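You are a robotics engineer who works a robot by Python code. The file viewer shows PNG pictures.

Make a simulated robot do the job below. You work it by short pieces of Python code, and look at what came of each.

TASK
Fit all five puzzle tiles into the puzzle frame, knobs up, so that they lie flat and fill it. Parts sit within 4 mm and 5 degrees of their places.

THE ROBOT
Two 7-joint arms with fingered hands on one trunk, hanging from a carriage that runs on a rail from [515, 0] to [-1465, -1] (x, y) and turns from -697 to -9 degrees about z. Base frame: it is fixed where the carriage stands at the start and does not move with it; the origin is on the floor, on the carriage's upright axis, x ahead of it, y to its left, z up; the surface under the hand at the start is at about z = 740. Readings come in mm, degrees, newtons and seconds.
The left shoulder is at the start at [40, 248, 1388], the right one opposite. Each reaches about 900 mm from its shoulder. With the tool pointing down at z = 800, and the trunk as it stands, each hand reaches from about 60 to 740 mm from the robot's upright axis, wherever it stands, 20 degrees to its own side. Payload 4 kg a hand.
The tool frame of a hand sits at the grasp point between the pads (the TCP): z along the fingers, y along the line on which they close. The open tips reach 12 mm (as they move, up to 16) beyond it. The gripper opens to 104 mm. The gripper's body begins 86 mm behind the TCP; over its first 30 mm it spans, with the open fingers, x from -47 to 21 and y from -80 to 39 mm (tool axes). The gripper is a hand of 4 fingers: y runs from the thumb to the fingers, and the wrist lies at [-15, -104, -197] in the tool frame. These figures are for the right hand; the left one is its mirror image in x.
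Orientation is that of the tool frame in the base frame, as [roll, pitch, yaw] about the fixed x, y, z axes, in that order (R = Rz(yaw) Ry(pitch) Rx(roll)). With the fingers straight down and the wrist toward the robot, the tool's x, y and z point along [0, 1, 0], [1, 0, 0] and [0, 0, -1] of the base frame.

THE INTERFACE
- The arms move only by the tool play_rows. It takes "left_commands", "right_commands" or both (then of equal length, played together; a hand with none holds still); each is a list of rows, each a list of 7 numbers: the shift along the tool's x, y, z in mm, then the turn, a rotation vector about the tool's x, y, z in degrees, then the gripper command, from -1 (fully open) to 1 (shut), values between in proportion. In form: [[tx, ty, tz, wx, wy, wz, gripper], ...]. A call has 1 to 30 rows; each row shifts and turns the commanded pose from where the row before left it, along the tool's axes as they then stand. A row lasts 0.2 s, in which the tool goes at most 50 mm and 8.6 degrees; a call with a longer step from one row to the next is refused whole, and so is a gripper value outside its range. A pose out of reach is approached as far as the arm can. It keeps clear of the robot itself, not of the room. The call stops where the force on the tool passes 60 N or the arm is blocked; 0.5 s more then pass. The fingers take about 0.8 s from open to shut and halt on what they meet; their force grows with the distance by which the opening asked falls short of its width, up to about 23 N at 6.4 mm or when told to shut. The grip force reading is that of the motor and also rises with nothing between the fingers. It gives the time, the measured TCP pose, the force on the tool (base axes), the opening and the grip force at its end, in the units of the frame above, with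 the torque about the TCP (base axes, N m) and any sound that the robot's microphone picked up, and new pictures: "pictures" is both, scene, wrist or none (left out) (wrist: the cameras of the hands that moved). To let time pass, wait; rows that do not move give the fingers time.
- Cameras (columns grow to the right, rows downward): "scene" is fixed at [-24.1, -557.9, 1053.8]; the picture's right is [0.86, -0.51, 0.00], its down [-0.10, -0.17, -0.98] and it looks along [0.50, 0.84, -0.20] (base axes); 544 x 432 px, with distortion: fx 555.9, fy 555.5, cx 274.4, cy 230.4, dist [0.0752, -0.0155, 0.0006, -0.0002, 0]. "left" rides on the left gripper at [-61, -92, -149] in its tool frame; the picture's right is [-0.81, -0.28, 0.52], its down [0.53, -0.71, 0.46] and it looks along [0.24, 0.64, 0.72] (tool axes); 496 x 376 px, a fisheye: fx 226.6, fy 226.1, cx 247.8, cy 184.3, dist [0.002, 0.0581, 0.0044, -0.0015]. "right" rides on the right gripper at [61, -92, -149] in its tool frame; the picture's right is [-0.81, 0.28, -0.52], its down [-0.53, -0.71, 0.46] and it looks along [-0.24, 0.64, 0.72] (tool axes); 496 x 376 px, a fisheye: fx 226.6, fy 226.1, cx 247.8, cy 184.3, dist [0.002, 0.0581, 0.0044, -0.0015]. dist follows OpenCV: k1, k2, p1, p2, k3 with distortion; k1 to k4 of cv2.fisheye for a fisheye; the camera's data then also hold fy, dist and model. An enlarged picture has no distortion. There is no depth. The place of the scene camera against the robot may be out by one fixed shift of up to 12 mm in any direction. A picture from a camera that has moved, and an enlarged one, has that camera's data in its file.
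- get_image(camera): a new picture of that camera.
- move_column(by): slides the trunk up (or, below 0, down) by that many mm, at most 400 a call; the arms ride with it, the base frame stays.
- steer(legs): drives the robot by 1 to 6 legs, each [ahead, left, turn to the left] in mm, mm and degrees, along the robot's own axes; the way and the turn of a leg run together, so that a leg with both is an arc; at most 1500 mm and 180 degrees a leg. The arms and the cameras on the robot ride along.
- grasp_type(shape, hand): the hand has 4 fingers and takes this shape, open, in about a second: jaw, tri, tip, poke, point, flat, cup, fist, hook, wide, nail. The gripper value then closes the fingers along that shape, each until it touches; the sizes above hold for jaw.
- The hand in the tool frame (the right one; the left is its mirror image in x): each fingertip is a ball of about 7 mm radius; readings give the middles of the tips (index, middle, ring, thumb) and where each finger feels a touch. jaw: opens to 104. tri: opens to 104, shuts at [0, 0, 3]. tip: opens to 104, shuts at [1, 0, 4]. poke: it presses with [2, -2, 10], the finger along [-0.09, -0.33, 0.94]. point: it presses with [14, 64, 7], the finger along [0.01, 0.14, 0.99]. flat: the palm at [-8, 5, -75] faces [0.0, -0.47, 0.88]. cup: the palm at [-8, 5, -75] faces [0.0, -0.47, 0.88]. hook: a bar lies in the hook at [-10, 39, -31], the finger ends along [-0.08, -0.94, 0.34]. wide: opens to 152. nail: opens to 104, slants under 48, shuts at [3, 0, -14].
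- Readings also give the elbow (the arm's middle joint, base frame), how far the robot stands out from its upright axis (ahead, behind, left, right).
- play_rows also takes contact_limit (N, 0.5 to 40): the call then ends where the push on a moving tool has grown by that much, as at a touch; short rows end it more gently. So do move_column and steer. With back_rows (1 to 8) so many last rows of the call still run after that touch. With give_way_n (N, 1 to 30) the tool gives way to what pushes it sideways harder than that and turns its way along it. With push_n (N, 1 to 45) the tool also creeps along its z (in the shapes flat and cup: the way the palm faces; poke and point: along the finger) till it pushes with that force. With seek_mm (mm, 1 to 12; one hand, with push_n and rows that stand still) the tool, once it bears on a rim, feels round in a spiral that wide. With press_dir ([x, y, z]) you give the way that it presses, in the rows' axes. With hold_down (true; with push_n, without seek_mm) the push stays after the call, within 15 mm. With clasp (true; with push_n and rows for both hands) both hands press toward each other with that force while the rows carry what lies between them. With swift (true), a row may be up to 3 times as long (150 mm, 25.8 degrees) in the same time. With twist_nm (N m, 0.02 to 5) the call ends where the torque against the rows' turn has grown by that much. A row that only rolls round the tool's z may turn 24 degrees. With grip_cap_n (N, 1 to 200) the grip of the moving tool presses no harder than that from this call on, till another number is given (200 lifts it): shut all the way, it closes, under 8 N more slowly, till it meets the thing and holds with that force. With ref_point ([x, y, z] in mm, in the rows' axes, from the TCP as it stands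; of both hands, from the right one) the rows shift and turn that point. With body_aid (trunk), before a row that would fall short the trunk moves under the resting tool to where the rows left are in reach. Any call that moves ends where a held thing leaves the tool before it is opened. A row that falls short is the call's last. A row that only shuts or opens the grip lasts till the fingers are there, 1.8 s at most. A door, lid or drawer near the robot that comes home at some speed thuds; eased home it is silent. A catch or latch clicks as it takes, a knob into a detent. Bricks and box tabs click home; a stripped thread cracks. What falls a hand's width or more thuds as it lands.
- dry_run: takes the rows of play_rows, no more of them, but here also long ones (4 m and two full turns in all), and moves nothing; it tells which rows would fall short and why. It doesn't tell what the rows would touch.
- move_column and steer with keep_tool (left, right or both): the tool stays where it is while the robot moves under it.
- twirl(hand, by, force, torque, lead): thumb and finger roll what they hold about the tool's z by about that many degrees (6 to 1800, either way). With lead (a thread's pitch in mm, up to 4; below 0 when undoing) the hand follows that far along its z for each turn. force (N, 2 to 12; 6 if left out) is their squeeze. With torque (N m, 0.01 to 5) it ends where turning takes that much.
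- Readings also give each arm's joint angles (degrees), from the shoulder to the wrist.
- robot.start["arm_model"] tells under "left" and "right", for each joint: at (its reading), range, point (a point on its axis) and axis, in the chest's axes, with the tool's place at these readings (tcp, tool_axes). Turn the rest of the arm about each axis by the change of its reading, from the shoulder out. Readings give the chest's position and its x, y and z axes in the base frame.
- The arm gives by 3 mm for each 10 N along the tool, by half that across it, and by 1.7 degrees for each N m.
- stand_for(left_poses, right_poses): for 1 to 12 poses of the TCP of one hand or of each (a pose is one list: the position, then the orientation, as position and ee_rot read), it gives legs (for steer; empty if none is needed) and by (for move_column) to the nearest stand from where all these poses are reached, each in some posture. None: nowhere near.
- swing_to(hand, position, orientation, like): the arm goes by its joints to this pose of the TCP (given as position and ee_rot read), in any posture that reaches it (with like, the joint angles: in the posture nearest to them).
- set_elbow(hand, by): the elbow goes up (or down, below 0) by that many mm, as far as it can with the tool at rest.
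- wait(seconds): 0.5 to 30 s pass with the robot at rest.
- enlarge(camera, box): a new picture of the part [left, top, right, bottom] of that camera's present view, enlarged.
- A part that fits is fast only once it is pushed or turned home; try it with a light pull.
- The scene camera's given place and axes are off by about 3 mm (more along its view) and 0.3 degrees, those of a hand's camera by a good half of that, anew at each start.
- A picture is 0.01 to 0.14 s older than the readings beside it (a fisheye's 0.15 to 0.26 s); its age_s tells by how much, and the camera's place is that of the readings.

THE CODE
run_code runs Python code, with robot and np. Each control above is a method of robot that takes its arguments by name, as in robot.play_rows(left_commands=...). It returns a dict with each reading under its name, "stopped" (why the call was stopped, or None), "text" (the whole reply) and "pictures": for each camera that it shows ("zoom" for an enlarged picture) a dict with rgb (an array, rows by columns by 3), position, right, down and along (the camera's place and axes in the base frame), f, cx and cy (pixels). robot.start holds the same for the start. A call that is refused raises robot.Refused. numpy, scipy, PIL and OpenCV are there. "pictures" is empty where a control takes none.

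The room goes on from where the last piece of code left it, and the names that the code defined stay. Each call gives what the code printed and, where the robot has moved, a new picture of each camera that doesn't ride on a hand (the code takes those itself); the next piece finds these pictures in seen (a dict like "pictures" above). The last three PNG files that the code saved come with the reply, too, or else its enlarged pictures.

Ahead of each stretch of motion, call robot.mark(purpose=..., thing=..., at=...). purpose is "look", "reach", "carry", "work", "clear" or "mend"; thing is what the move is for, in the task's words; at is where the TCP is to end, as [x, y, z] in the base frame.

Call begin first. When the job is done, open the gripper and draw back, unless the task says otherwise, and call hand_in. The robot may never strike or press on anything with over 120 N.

Request:
begin()

```text
The code runs in /workdir/runs/start0.
time_s: 0.0
left_position: [335.7, 197.6, 993.5]
left_ee_rot: [179.9, 0.0, 90.0]
left_force: [0.1, -0.4, 0.6]
left_wrist_torque: [0.01, 0.0, 0.01]
left_width: 103.7
left_finger_force: 0.0
left_shape: jaw
left_fingertips: [[-5.9, 57.5, 3.4], [11.2, 58.3, 4.3], [28.2, 60.2, 0.8], [-0.1, -58.8, 2.6]]
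left_joint angles: [-30.0, 14.3, -11.4, 142.6, -5.2, -75.0, 18.8]
left_elbow: [-93.4, 323.1, 1098.7]
right_position: [457.5, -43.3, 1020.4]
right_ee_rot: [180.0, 0.0, 89.9]
right_force: [-0.1, -0.4, -0.5]
right_wrist_torque: [-0.03, 0.01, 0.0]
right_width: 104.0
right_finger_force: 0.1
right_shape: jaw
right_fingertips: [[5.8, 58.2, 3.0], [-11.5, 59.0, 3.7], [-27.4, 58.4, 0.2], [-0.8, -58.9, 2.7]]
right_joint angles: [26.6, 24.1, -55.1, 117.6, 4.7, -91.8, 58.5]
right_elbow: [192.2, -358.2, 1122.3]
trunk travel left (down, up): [-510.0, 253.0]
robot x, y, heading: [-2.2, 1.9, -0.1]
stands out: [533.0, 167.0, 386.0, 433.0]
chest position: [-0.2, 0.5, 1387.9]
chest axes: [[1.0, 0.0, 0.0], [0.0, 1.0, 0.0], [0.0, 0.0, 1.0]]
at 0 s; pictures: scene
```

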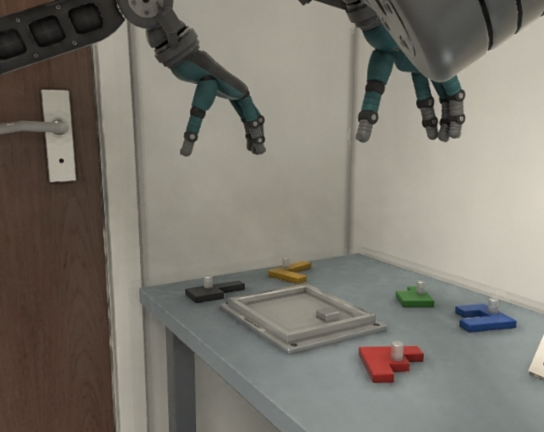

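```python
import numpy as np, cv2, json
from PIL import Image
print(robot.start.keys())
for k,v in robot.start.items():
    if k not in('pictures','text'): print(k, v)
sc=robot.start['pictures']['scene']
print({k:v for k,v in sc.items() if k!='rgb'})
z=robot.enlarge(camera='scene',box=[170,230,544,410])
print({k:v for k,v in z['pictures']['zoom'].items() if k!='rgb'}, z['pictures']['zoom']['rgb'].shape)
Z0=z['pictures']['zoom']
Image.fromarray(Z0['rgb']).save('z0.png')
L0=robot.get_image(camera='left')['pictures']['left']
R0=robot.get_image(camera='right')['pictures']['right']
print({k:v for k,v in L0.items() if k!='rgb'})
print({k:v for k,v in R0.items() if k!='rgb'})
Image.fromarray(L0['rgb']).resize((992,752),Image.LANCZOS).save('l0.png')
Image.fromarray(R0['rgb']).resize((992,752),Image.LANCZOS).save('r0.png')
```

```text
dict_keys(['stopped', 'text', 'time_s', 'left_position', 'left_ee_rot', 'left_force', 'left_wrist_torque', 'left_width', 'left_finger_force', 'left_shape', 'left_fingertips', 'left_joint angles', 'left_elbow', 'right_position', 'right_ee_rot', 'right_force', 'right_wrist_torque', 'right_width', 'right_finger_force', 'right_shape', 'right_fingertips', 'right_joint angles', 'right_elbow', 'trunk travel left (down, up)', 'robot x, y, heading', 'stands out', 'chest position', 'chest axes', 'pictures', 'arm_model'])
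stopped None
time_s 0.0
left_position [335.7, 197.6, 993.5]
left_ee_rot [179.9, 0.0, 90.0]
left_force [0.1, -0.4, 0.6]
left_wrist_torque [0.01, 0.0, 0.01]
left_width 103.7
left_finger_force 0.0
left_shape jaw
left_fingertips [[-5.9, 57.5, 3.4], [11.2, 58.3, 4.3], [28.2, 60.2, 0.8], [-0.1, -58.8, 2.6]]
left_joint angles [-30.0, 14.3, -11.4, 142.6, -5.2, -75.0, 18.8]
left_elbow [-93.4, 323.1, 1098.7]
right_position [457.5, -43.3, 1020.4]
right_ee_rot [180.0, 0.0, 89.9]
right_force [-0.1, -0.4, -0.5]
right_wrist_torque [-0.03, 0.01, 0.0]
right_width 104.0
right_finger_force 0.1
right_shape jaw
right_fingertips [[5.8, 58.2, 3.0], [-11.5, 59.0, 3.7], [-27.4, 58.4, 0.2], [-0.8, -58.9, 2.7]]
right_joint angles [26.6, 24.1, -55.1, 117.6, 4.7, -91.8, 58.5]
right_elbow [192.2, -358.2, 1122.3]
trunk travel left (down, up) [-510.0, 253.0]
robot x, y, heading [-2.2, 1.9, -0.1]
stands out [533.0, 167.0, 386.0, 433.0]
chest position [-0.2, 0.5, 1387.9]
chest axes [[1.0, 0.0, 0.0], [0.0, 1.0, 0.0], [0.0, 0.0, 1.0]]
arm_model {'left': {'at': [-30.05, 14.25, -11.36, 142.6, -5.18, -74.95, 18.81], 'range': [[-66.0, 170.0], [-23.0, 147.0], [-147.0, 147.0], [2.0, 144.0], [-164.0, 164.0], [-115.0, 115.0], [-172.0, 172.0]], 'point': [[40.0, 176.5, 0.0], [40.0, 248.3, 0.0], [-7.2, 272.2, -81.6], [-92.1, 322.3, -288.6], [18.7, 287.2, -278.7], [230.5, 212.7, -196.8], [263.6, 212.7, -240.7]], 'axis': [[0.0, -1.0, 0.0], [0.8656, 0.0, -0.5007], [0.4853, -0.2462, 0.839], [-0.2913, -0.9502, -0.1103], [-0.8863, 0.3115, -0.3428], [-0.2576, -0.9466, -0.1941], [-0.6019, 0.0, 0.7986]], 'slides': [False, False, False, False, False, False, False], 'tcp': [335.0, 197.7, -394.0], 'tool_axes': [[0.0001, 1.0, 0.0], [1.0, -0.0001, 0.0001], [0.0001, 0.0, -1.0]]}, 'right': {'at': [26.58, 24.13, -55.14, 117.61, 4.69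, -91.83, 58.55], 'range': [[-66.0, 170.0], [-23.0, 147.0], [-147.0, 147.0], [2.0, 144.0], [-164.0, 164.0], [-115.0, 115.0], [-172.0, 172.0]], 'point': [[40.0, -176.5, 0.0], [40.0, -248.3, 0.0], [79.7, -288.1, -79.4], [192.8, -357.9, -266.2], [258.0, -262.4, -250.9], [352.8, -58.5, -169.9], [385.9, -58.5, -213.8]], 'axis': [[0.0, -1.0, 0.0], [-0.8943, 0.0, -0.4474], [0.4083, -0.4088, -0.8162], [0.6293, -0.5216, 0.5761], [0.3967, 0.8531, 0.339], [0.6818, -0.5211, 0.5134], [0.6017, 0.0003, -0.7987]], 'slides': [False, False, False, False, False, False, False], 'tcp': [457.2, -43.5, -367.1], 'tool_axes': [[-0.0008, 1.0, -0.0003], [1.0, 0.0008, -0.0002], [-0.0002, -0.0003, -1.0]]}}
{'position': array([ -24.1, -557.9, 1053.8]), 'right': array([ 0.8595, -0.5111,  0.    ]), 'down': array([-0.1039, -0.1747, -0.9791]), 'along': array([ 0.5005,  0.8416, -0.2032]), 'f': 555.9, 'cx': 274.4, 'cy': 230.4, 'fy': 555.5, 'dist': array([ 0.0752, -0.0155,  0.0006, -0.0002,  0.    ]), 'model': 'radial', 'age_s': 0.074}
{'position': array([ -24.1, -557.9, 1053.8]), 'right': array([ 0.8595, -0.5111,  0.    ]), 'down': array([-0.1039, -0.1747, -0.9791]), 'along': array([ 0.5005,  0.8416, -0.2032]), 'f': 818.6, 'cx': 153.2, 'cy': 97.8, 'age_s': 0.074} (435, 544, 3)
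{'position': array([ 243.2,  138.5, 1143.4]), 'right': array([-0.2752, -0.8102, -0.5176]), 'down': array([-0.7134,  0.533 , -0.455 ]), 'along': array([ 0.6445,  0.244 , -0.7246]), 'f': 226.6, 'cx': 247.8, 'cy': 184.3, 'fy': 226.1, 'dist': array([ 0.002 ,  0.0581,  0.0044, -0.0015]), 'model': 'fisheye', 'age_s': 0.195}
{'position': array([ 365.5,   17.6, 1169.2]), 'right': array([ 0.2763, -0.8106,  0.5163]), 'down': array([-0.713 , -0.5331, -0.4554]), 'along': array([ 0.6444, -0.2423, -0.7253]), 'f': 226.6, 'cx': 247.8, 'cy': 184.3, 'fy': 226.1, 'dist': array([ 0.002 ,  0.0581,  0.0044, -0.0015]), 'model': 'fisheye', 'age_s': 0.196}
at 0 s; pictures: z0.png, l0.png, r0.png
```

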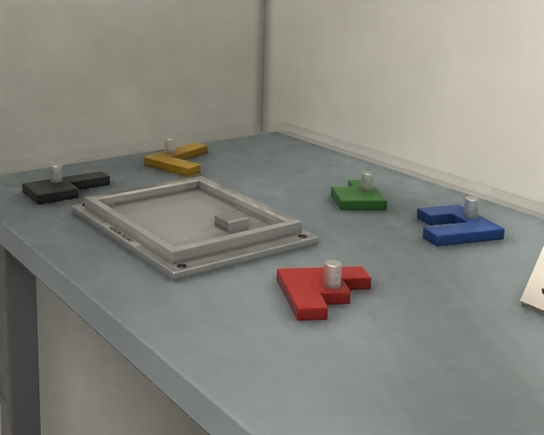

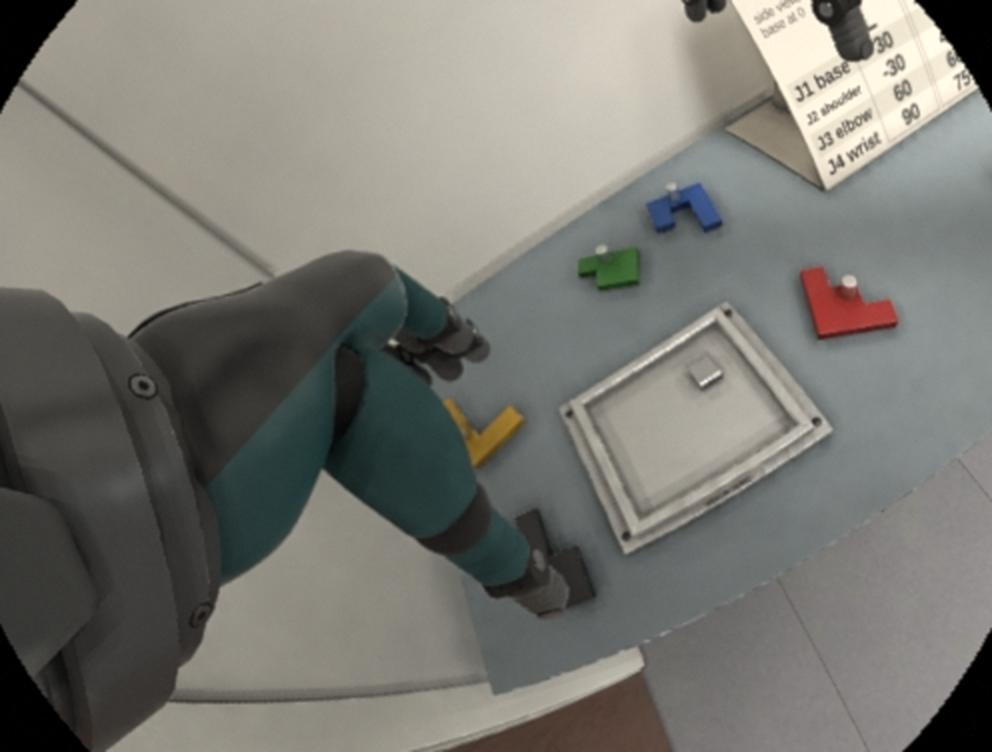

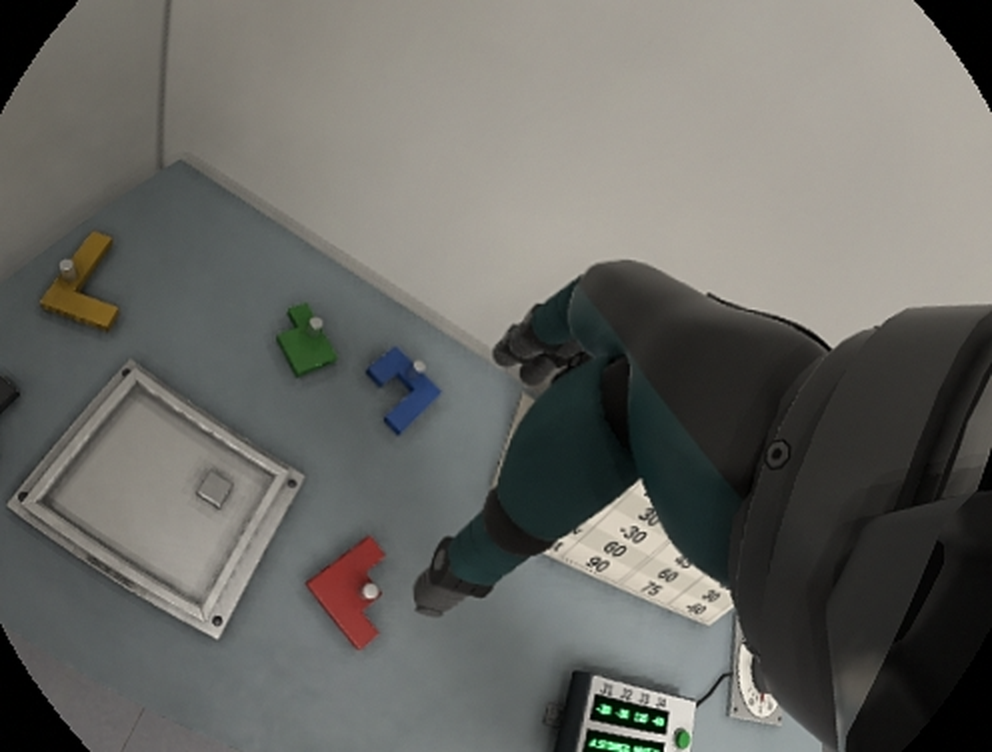

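```python
def proj(c,P):
    P=np.asarray(P,float); d=P-c['position']
    x=d@c['right']; y=d@c['down']; z=d@c['along']
    f=c['f']; fy=c.get('fy',f); m=c.get('model')
    if m=='fisheye':
        r=np.hypot(x,y); th=np.arctan2(r,z); k=c['dist']
        td=th*(1+k[0]*th**2+k[1]*th**4+k[2]*th**6+k[3]*th**8)
        s=td/np.maximum(r,1e-9); u=x*s; v=y*s
    else:
        u=x/z; v=y/z
        if m=='radial':
            k1,k2,p1,p2,k3=c['dist']; r2=u*u+v*v; s=1+k1*r2+k2*r2**2+k3*r2**3
            u,v=u*s+2*p1*u*v+p2*(r2+2*u*u), v*s+p1*(r2+2*v*v)+2*p2*u*v
    return np.stack([c['cx']+f*u,c['cy']+fy*v],-1)
def ray(c,uv):
    f=c['f']; fy=c.get('fy',f); m=c.get('model')
    K=np.array([[f,0,c['cx']],[0,fy,c['cy']],[0,0,1.]])
    p=np.array(uv,float).reshape(1,1,2)
    if m=='fisheye': n=cv2.fisheye.undistortPoints(p,K,np.array(c['dist'],float)).ravel()
    elif m=='radial': n=cv2.undistortPoints(p,K,np.array(c['dist'],float)).ravel()
    else: n=np.array([(uv[0]-c['cx'])/f,(uv[1]-c['cy'])/fy])
    d=n[0]*c['right']+n[1]*c['down']+c['along']
    return d/np.linalg.norm(d)
def onz(c,uv,z):
    d=ray(c,uv); p=c['position']; return p+d*(z-p[2])/d[2]
def tri(obs):
    A=np.zeros((3,3)); b=np.zeros(3)
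    for c,uv in obs:
        d=ray(c,uv); M=np.eye(3)-np.outer(d,d); A+=M; b+=M@c['position']
    P=np.linalg.solve(A,b)
    return P,[float(np.linalg.norm(np.cross(P-c['position'],ray(c,uv)))) for c,uv in obs]
def topview(c,z,x0,x1,y0,y1,s=2):
    # image up = +x, left = +y
    xs=x1-np.arange(int((x1-x0)*s))/s; ys=y1-np.arange(int((y1-y0)*s))/s
    Y,X=np.meshgrid(ys,xs); P=np.stack([X,Y,np.full_like(X,z)],-1)
    uv=proj(c,P).astype(np.float32)
    return cv2.remap(c['rgb'],uv[...,0],uv[...,1],cv2.INTER_CUBIC)
def zoom(cam,box):
    return robot.enlarge(camera=cam,box=box)['pictures']['zoom']
ZR=zoom('right',[0,100,230,340])
ZL=zoom('left',[210,70,460,320])
print({k:v for k,v in ZR.items() if k!='rgb'},ZR['rgb'].shape)
Image.fromarray(ZR['rgb']).save('zr.png');Image.fromarray(ZL['rgb']).save('zl.png')
a=topview(R0,750,200,700,-150,400,1.6); b=topview(L0,750,200,700,-150,400,1.6)
Image.fromarray(np.hstack([a,b])).save('top.png')
```

```text
{'position': array([ 365.5,   17.6, 1169.2]), 'right': array([ 0.2763, -0.8106,  0.5163]), 'down': array([-0.713 , -0.5331, -0.4554]), 'along': array([ 0.6444, -0.2423, -0.7253]), 'f': 181.6, 'cx': 389.3, 'cy': 106.3, 'age_s': 0.196} (496, 496, 3)
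at 0 s; pictures: zr.png, zl.png, top.png
```

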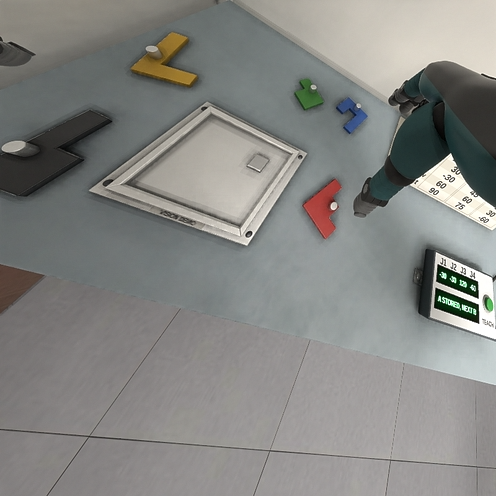

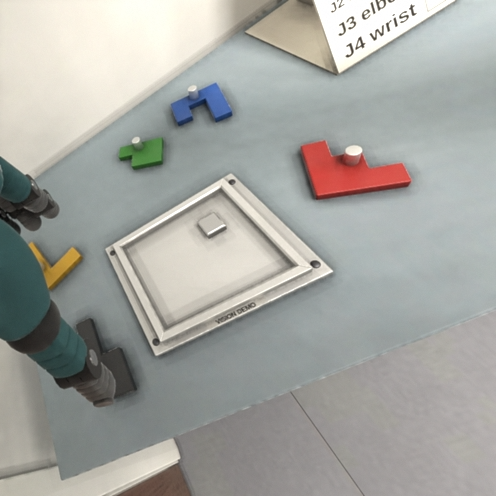

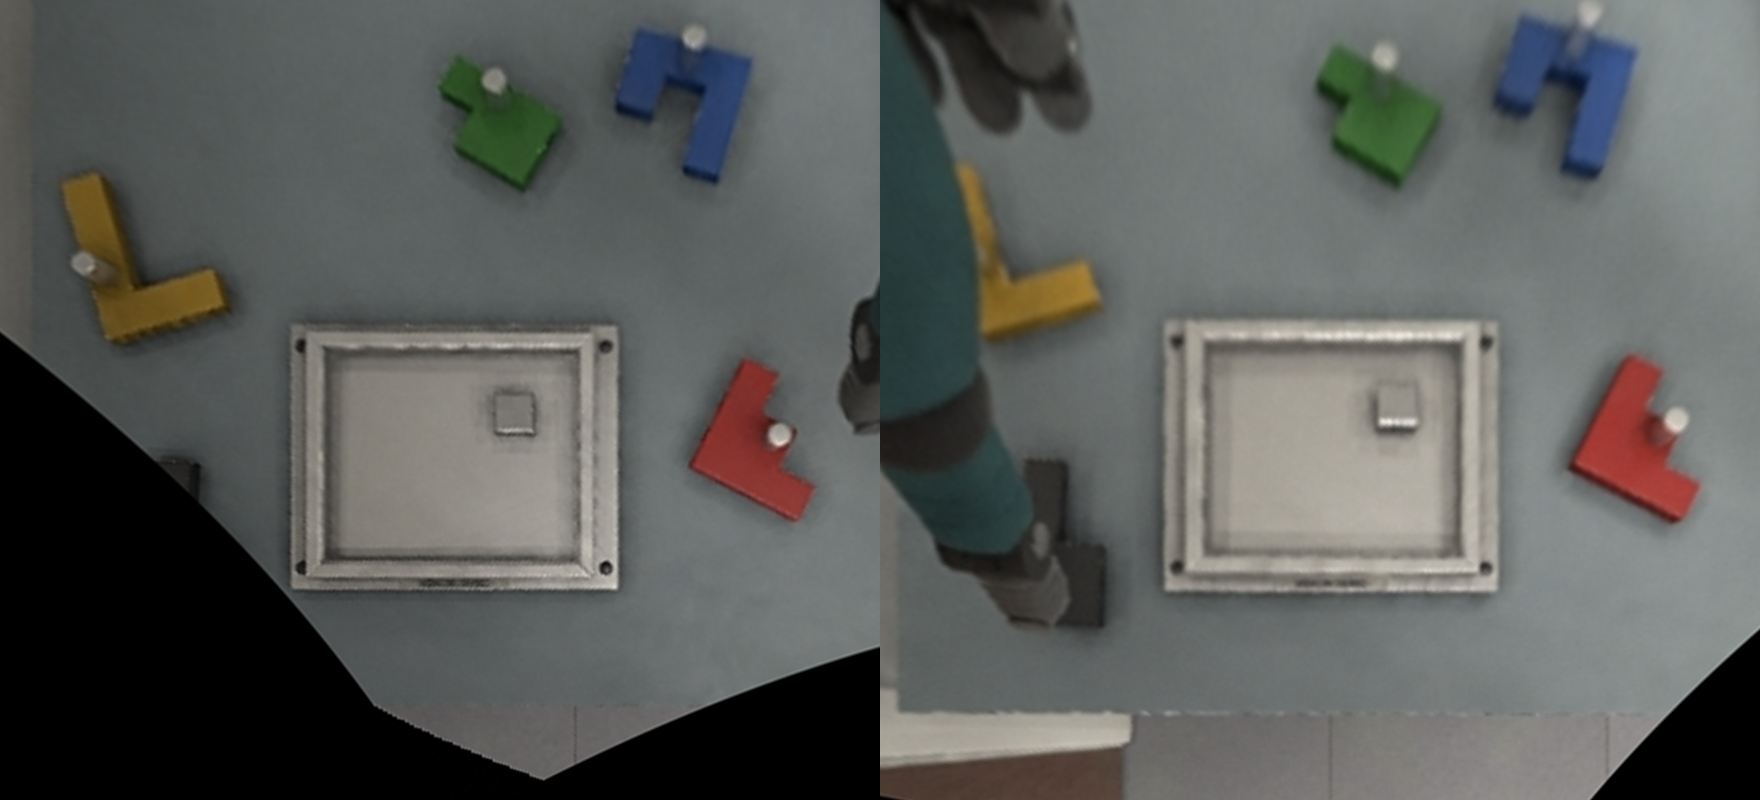

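```python
def zoom_at(cam,c,P,rad):
    P=np.array(P,float)
    pts=np.array([P+[dx,dy,dz] for dx in(-rad,rad) for dy in(-rad,rad) for dz in (-10,30)])
    uv=proj(c,pts); H,W=c['rgb'].shape[:2]
    l,t=uv.min(0); r,b=uv.max(0)
    box=[int(max(0,l)),int(max(0,t)),int(min(W,r)),int(min(H,b))]
    return zoom(cam,box)
S0=sc
guess={'yellow':(535,315),'green':(622,85),'blue':(640,-28),'red':(425,-70),'black':(365,290),'frame':(415,116)}
ZZ={}
for n,(x,y) in guess.items():
    for cam,c in(('scene',S0),('left',L0),('right',R0)):
        try:
            ZZ[n,cam]=zoom_at(cam,c,(x,y,750),105 if n=='frame' else 55)
            print(n,cam,ZZ[n,cam]['rgb'].shape,ZZ[n,cam]['f'])
        except Exception as e: print(n,cam,e)
def sheet(ims,cols,size=500):
    out=[]
    for im in ims:
        h,w=im.shape[:2]; t=np.zeros((size,size,3),np.uint8); s=size/max(h,w)
        r=cv2.resize(im,(int(w*s),int(h*s)),interpolation=cv2.INTER_AREA if s<1 else cv2.INTER_CUBIC); t[:r.shape[0],:r.shape[1]]=r; out.append(t)
    while len(out)%cols: out.append(np.zeros((size,size,3),np.uint8))
    return np.vstack([np.hstack(out[i:i+cols]) for i in range(0,len(out),cols)])
for cam in('scene','left','right'):
    Image.fromarray(sheet([ZZ[n,cam]['rgb'] for n in guess if (n,cam) in ZZ],3,544)).save(f'zz_{cam}.png')
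```

```text
yellow scene (435, 544, 3) 3832.6
yellow left (496, 496, 3) 1600.6
yellow right (496, 496, 3) 600.3
green scene (435, 544, 3) 3093.1
green left (496, 496, 3) 1509.2
green right (496, 496, 3) 1253.6
blue scene (435, 544, 3) 2720.6
blue left (496, 496, 3) 1303.1
blue right (496, 496, 3) 1499.5
red scene (435, 544, 3) 2367.2
red left (496, 496, 3) 715.5
red right (496, 496, 3) 919.6
black scene (435, 544, 3) 3569.7
black left (496, 496, 3) 1159.3
black right (496, 496, 3) 756.5
frame scene (435, 544, 3) 1580.6
frame left (496, 496, 3) 516.6
frame right (496, 496, 3) 215.7
at 0 s; pictures: zz_scene.png, zz_left.png, zz_right.png
```

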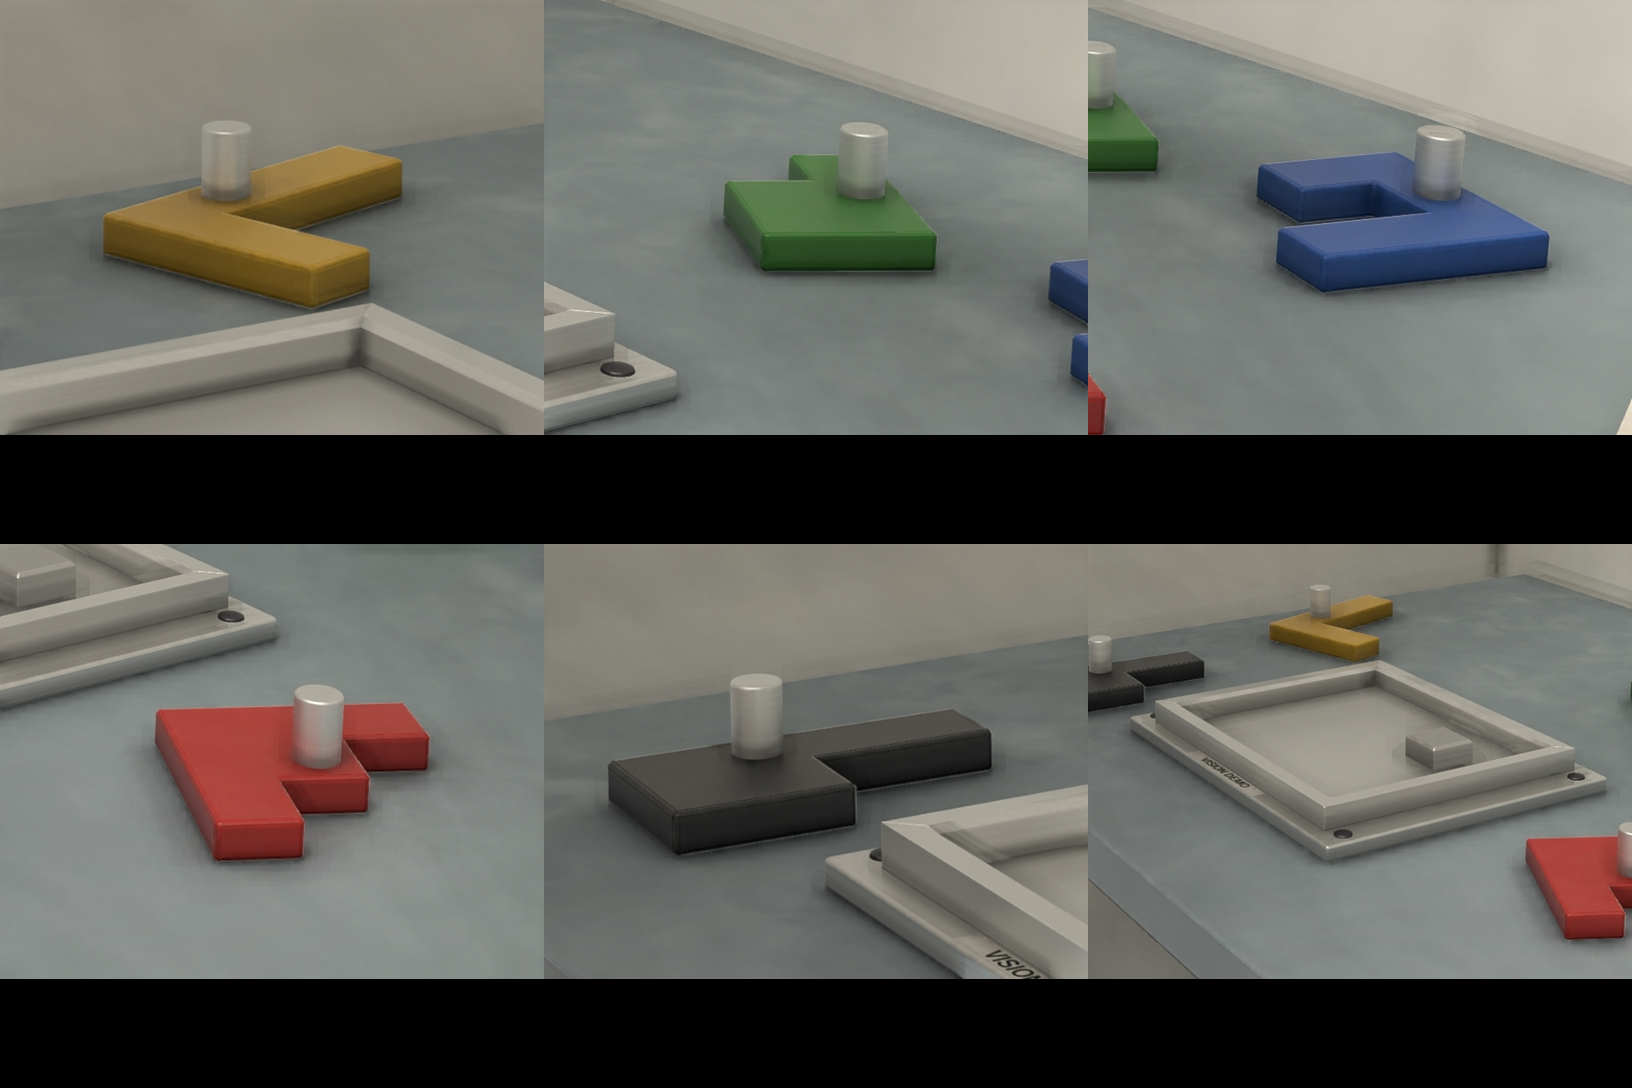

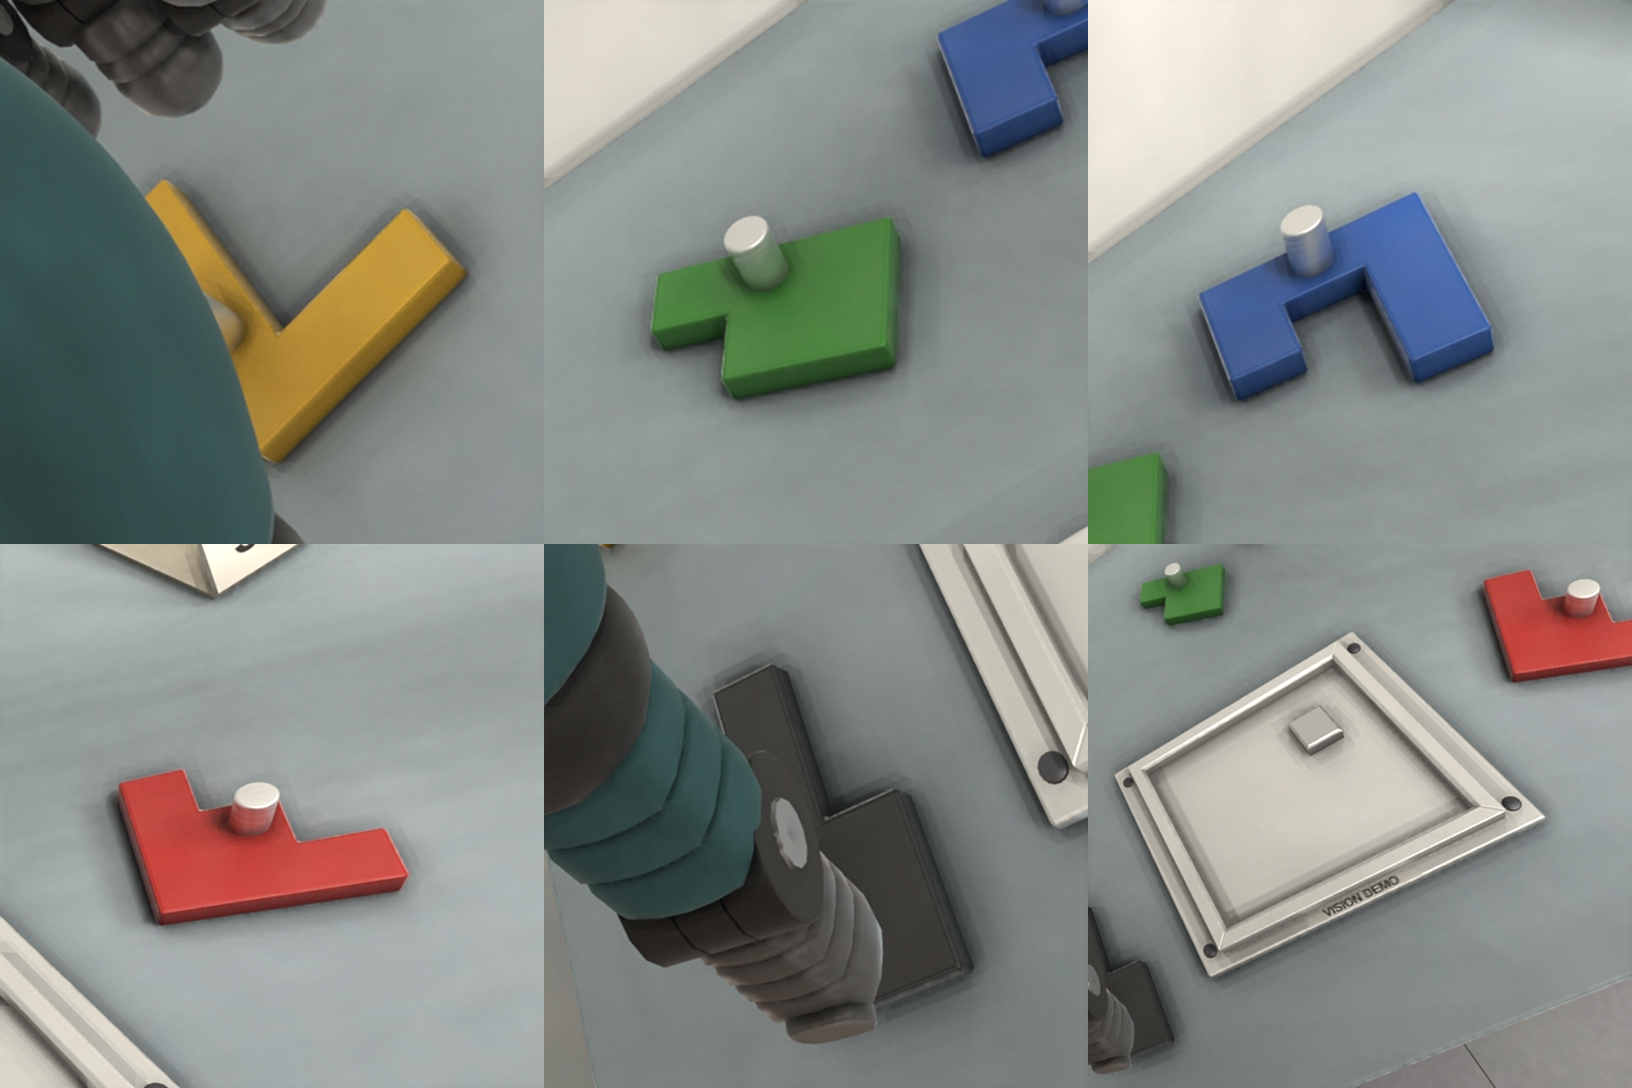

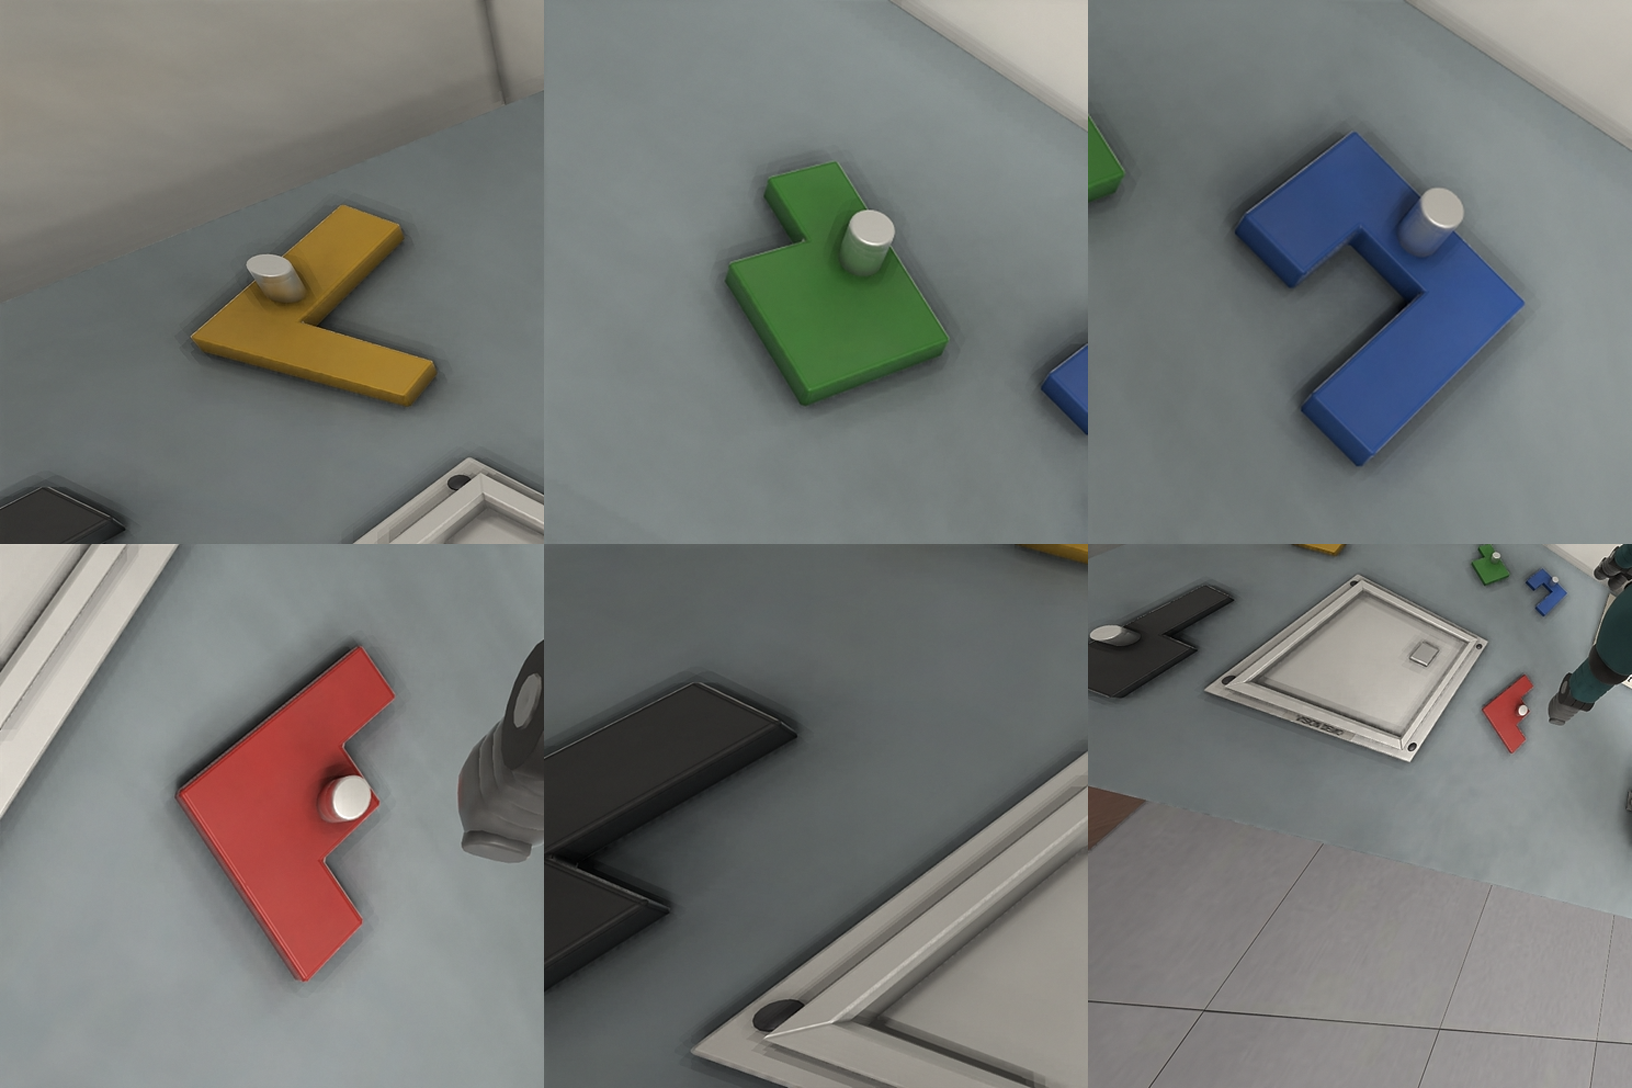

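```python
shapes={'yellow':["X..","X..","K..","XXX"],'green':["XKX",".XX"],'blue':["XKX","X.X","..X"],'red':["X..","XK.","XXX"],'black':["X.","X.","KX","XX"]}
# cells as (i,j) in base x,y units relative to knob
cells={}
for n,s in shapes.items():
    k=[(r,c) for r,row in enumerate(s) for c,ch in enumerate(row) if ch=='K'][0]
    cells[n]=[(-(r-k[0]),-(c-k[1])) for r,row in enumerate(s) for c,ch in enumerate(row) if ch!='.']
def rotc(cs,q):
    for _ in range(q%4): cs=[(-j,i) for i,j in cs]
    return cs
board={(i,j) for i in range(5) for j in range(6)}-{(3,1)}
sols=[]
def solve(free,left,cur):
    if not left: sols.append(dict(cur)); return
    t=min(free)
    for n in left:
        for q in range(4):
            cs=rotc(cells[n],q)
            for a in cs:
                o=(t[0]-a[0],t[1]-a[1]); S={(o[0]+i,o[1]+j) for i,j in cs}
                if S<=free: solve(free-S,[m for m in left if m!=n],cur+[(n,(q,o))])
solve(board,list(cells),[])
for s in sols:
    print(s); g={}
    for n,(q,o) in s.items():
        for i,j in rotc(cells[n],q): g[o[0]+i,o[1]+j]=({'black':'k'}.get(n,n[0])).upper() if (i,j)==(0,0) else {'black':'k'}.get(n,n[0])
    for i in range(4,-1,-1): print(' '.join(g.get((i,j),'#') for j in range(5,-1,-1)))
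k=496/544
kn={'yellow':{'scene':(226,127),'right':(268*k,265*k)},
'green':{'scene':(319,130),'left':(202*k,234*k),'right':(326*k,228*k)},
'blue':{'scene':(352,133),'left':(214*k,221*k),'right':(353*k,208*k)},
'red':{'scene':(318,150),'left':(256*k,252*k),'right':(351*k,253*k)}}
for n,o in kn.items():
    print(n,tri([(ZZ[n,c],uv) for c,uv in o.items()]))
    if 'left' in o: print('   LR',tri([(ZZ[n,c],uv) for c,uv in o.items() if c!='scene']))
print('black',tri([(ZZ['black','scene'],(212,137)),(ZR,(14,147))]))
```

```text
{'green': (2, (0, 1)), 'blue': (2, (0, 4)), 'yellow': (2, (3, 0)), 'black': (2, (3, 4)), 'red': (0, (3, 2))}
k k r y y y
k K r R # Y
b k r r r y
b k b g g y
b B b g G g
yellow (array([521.60055155, 318.64160833, 785.93528916]), [0.886672516240001, 0.8866725162401555])
green (array([634.62365393,  85.57287404, 778.60549602]), [6.501689566533088, 3.5022413458021484, 3.874909202041809])
   LR (array([633.85410522,  87.15204146, 774.95036679]), [1.6399189239300298, 1.6399189239300311])
blue (array([661.40829355, -33.32082362, 777.3099898 ]), [7.381268599577653, 3.2498258223228373, 4.504210256179092])
   LR (array([657.6176587 , -31.135186  , 776.52499079]), [1.1996573631301959, 1.1996573631301641])
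red (array([426.16581643, -82.57045783, 778.1925732 ]), [5.9518285103590305, 3.5830709252030326, 2.470476231099394])
   LR (array([424.5923576 , -82.13163501, 774.3098182 ]), [0.13652952941111746, 0.13652952941107246])
black (array([347.0696518 , 285.25072318, 784.26961639]), [1.0616029628492953, 1.0616029628491845])
at 0 s; pictures: none, as the robot has not moved
```

```python
from scipy.spatial.transform import Rotation as Rot
from scipy.optimize import least_squares
from scipy.ndimage import map_coordinates, gaussian_filter, gaussian_filter1d
def outline(cs):
    S=set(cs); E={}
    for i,j in S:
        if (i,j-1) not in S: E[(i-.5,j-.5)]=(i+.5,j-.5)
        if (i+1,j) not in S: E[(i+.5,j-.5)]=(i+.5,j+.5)
        if (i,j+1) not in S: E[(i+.5,j+.5)]=(i-.5,j+.5)
        if (i-1,j) not in S: E[(i-.5,j+.5)]=(i-.5,j-.5)
    p0=min(E); P=[p0]
    while E[P[-1]]!=p0: P.append(E[P[-1]])
    P=np.array(P); V=[];N=[]
    for a in range(len(P)):
        d0=P[a]-P[a-1]; d1=P[(a+1)%len(P)]-P[a]
        if np.abs(d0-d1).sum()>0:
            V.append(P[a]); N.append(np.array([d0[1],-d0[0]])+np.array([d1[1],-d1[0]]))
    return np.array(V),np.array(N)
OUT={n:outline(cells[n]) for n in cells}
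def R2(a):
    a=np.radians(a); return np.array([[np.cos(a),-np.sin(a)],[np.sin(a),np.cos(a)]])
def adj(c,d):
    # d: shift along camera right, down, along (mm) and turn about them (deg)
    A=np.array([c['right'],c['down'],c['along']]).T
    U,_,Vt=np.linalg.svd(A); A=U@Vt
    B=A@Rot.from_rotvec(np.radians(d[3:6])).as_matrix()
    o=dict(c); o['position']=c['position']+A@np.array(d[:3]); o['right'],o['down'],o['along']=B.T
    return o
# clicked top corners for a start
ZK=zoom('right',[0,150,40,230]); ZK2=zoom('right',[0,170,16,230])
print(ZK['f'],ZK['cx'],ZK['cy'],ZK2['f'],ZK2['cx'],ZK2['cy'])
ZF={}
corn={'a':(490,210),'b':(490,22),'c':(340,22),'d':(340,210),'e':(441,78)}
for n,(x,y) in corn.items():
    for cam,c in(('scene',S0),('left',L0),('right',R0)):
        ZF[n,cam]=zoom_at(cam,c,(x,y,745),32)
for cam in('scene','left','right'):
    Image.fromarray(sheet([ZF[n,cam]['rgb'] for n in corn]+([ZK['rgb']] if cam=='right' else []),3,544 if cam=='scene' else 496)).save(f'zf_{cam}.png')
```

```text
925.2 1580.1 211.6 1233.6 2172.6 116.9
at 0 s; pictures: zf_scene.png, zf_left.png, zf_right.png
```

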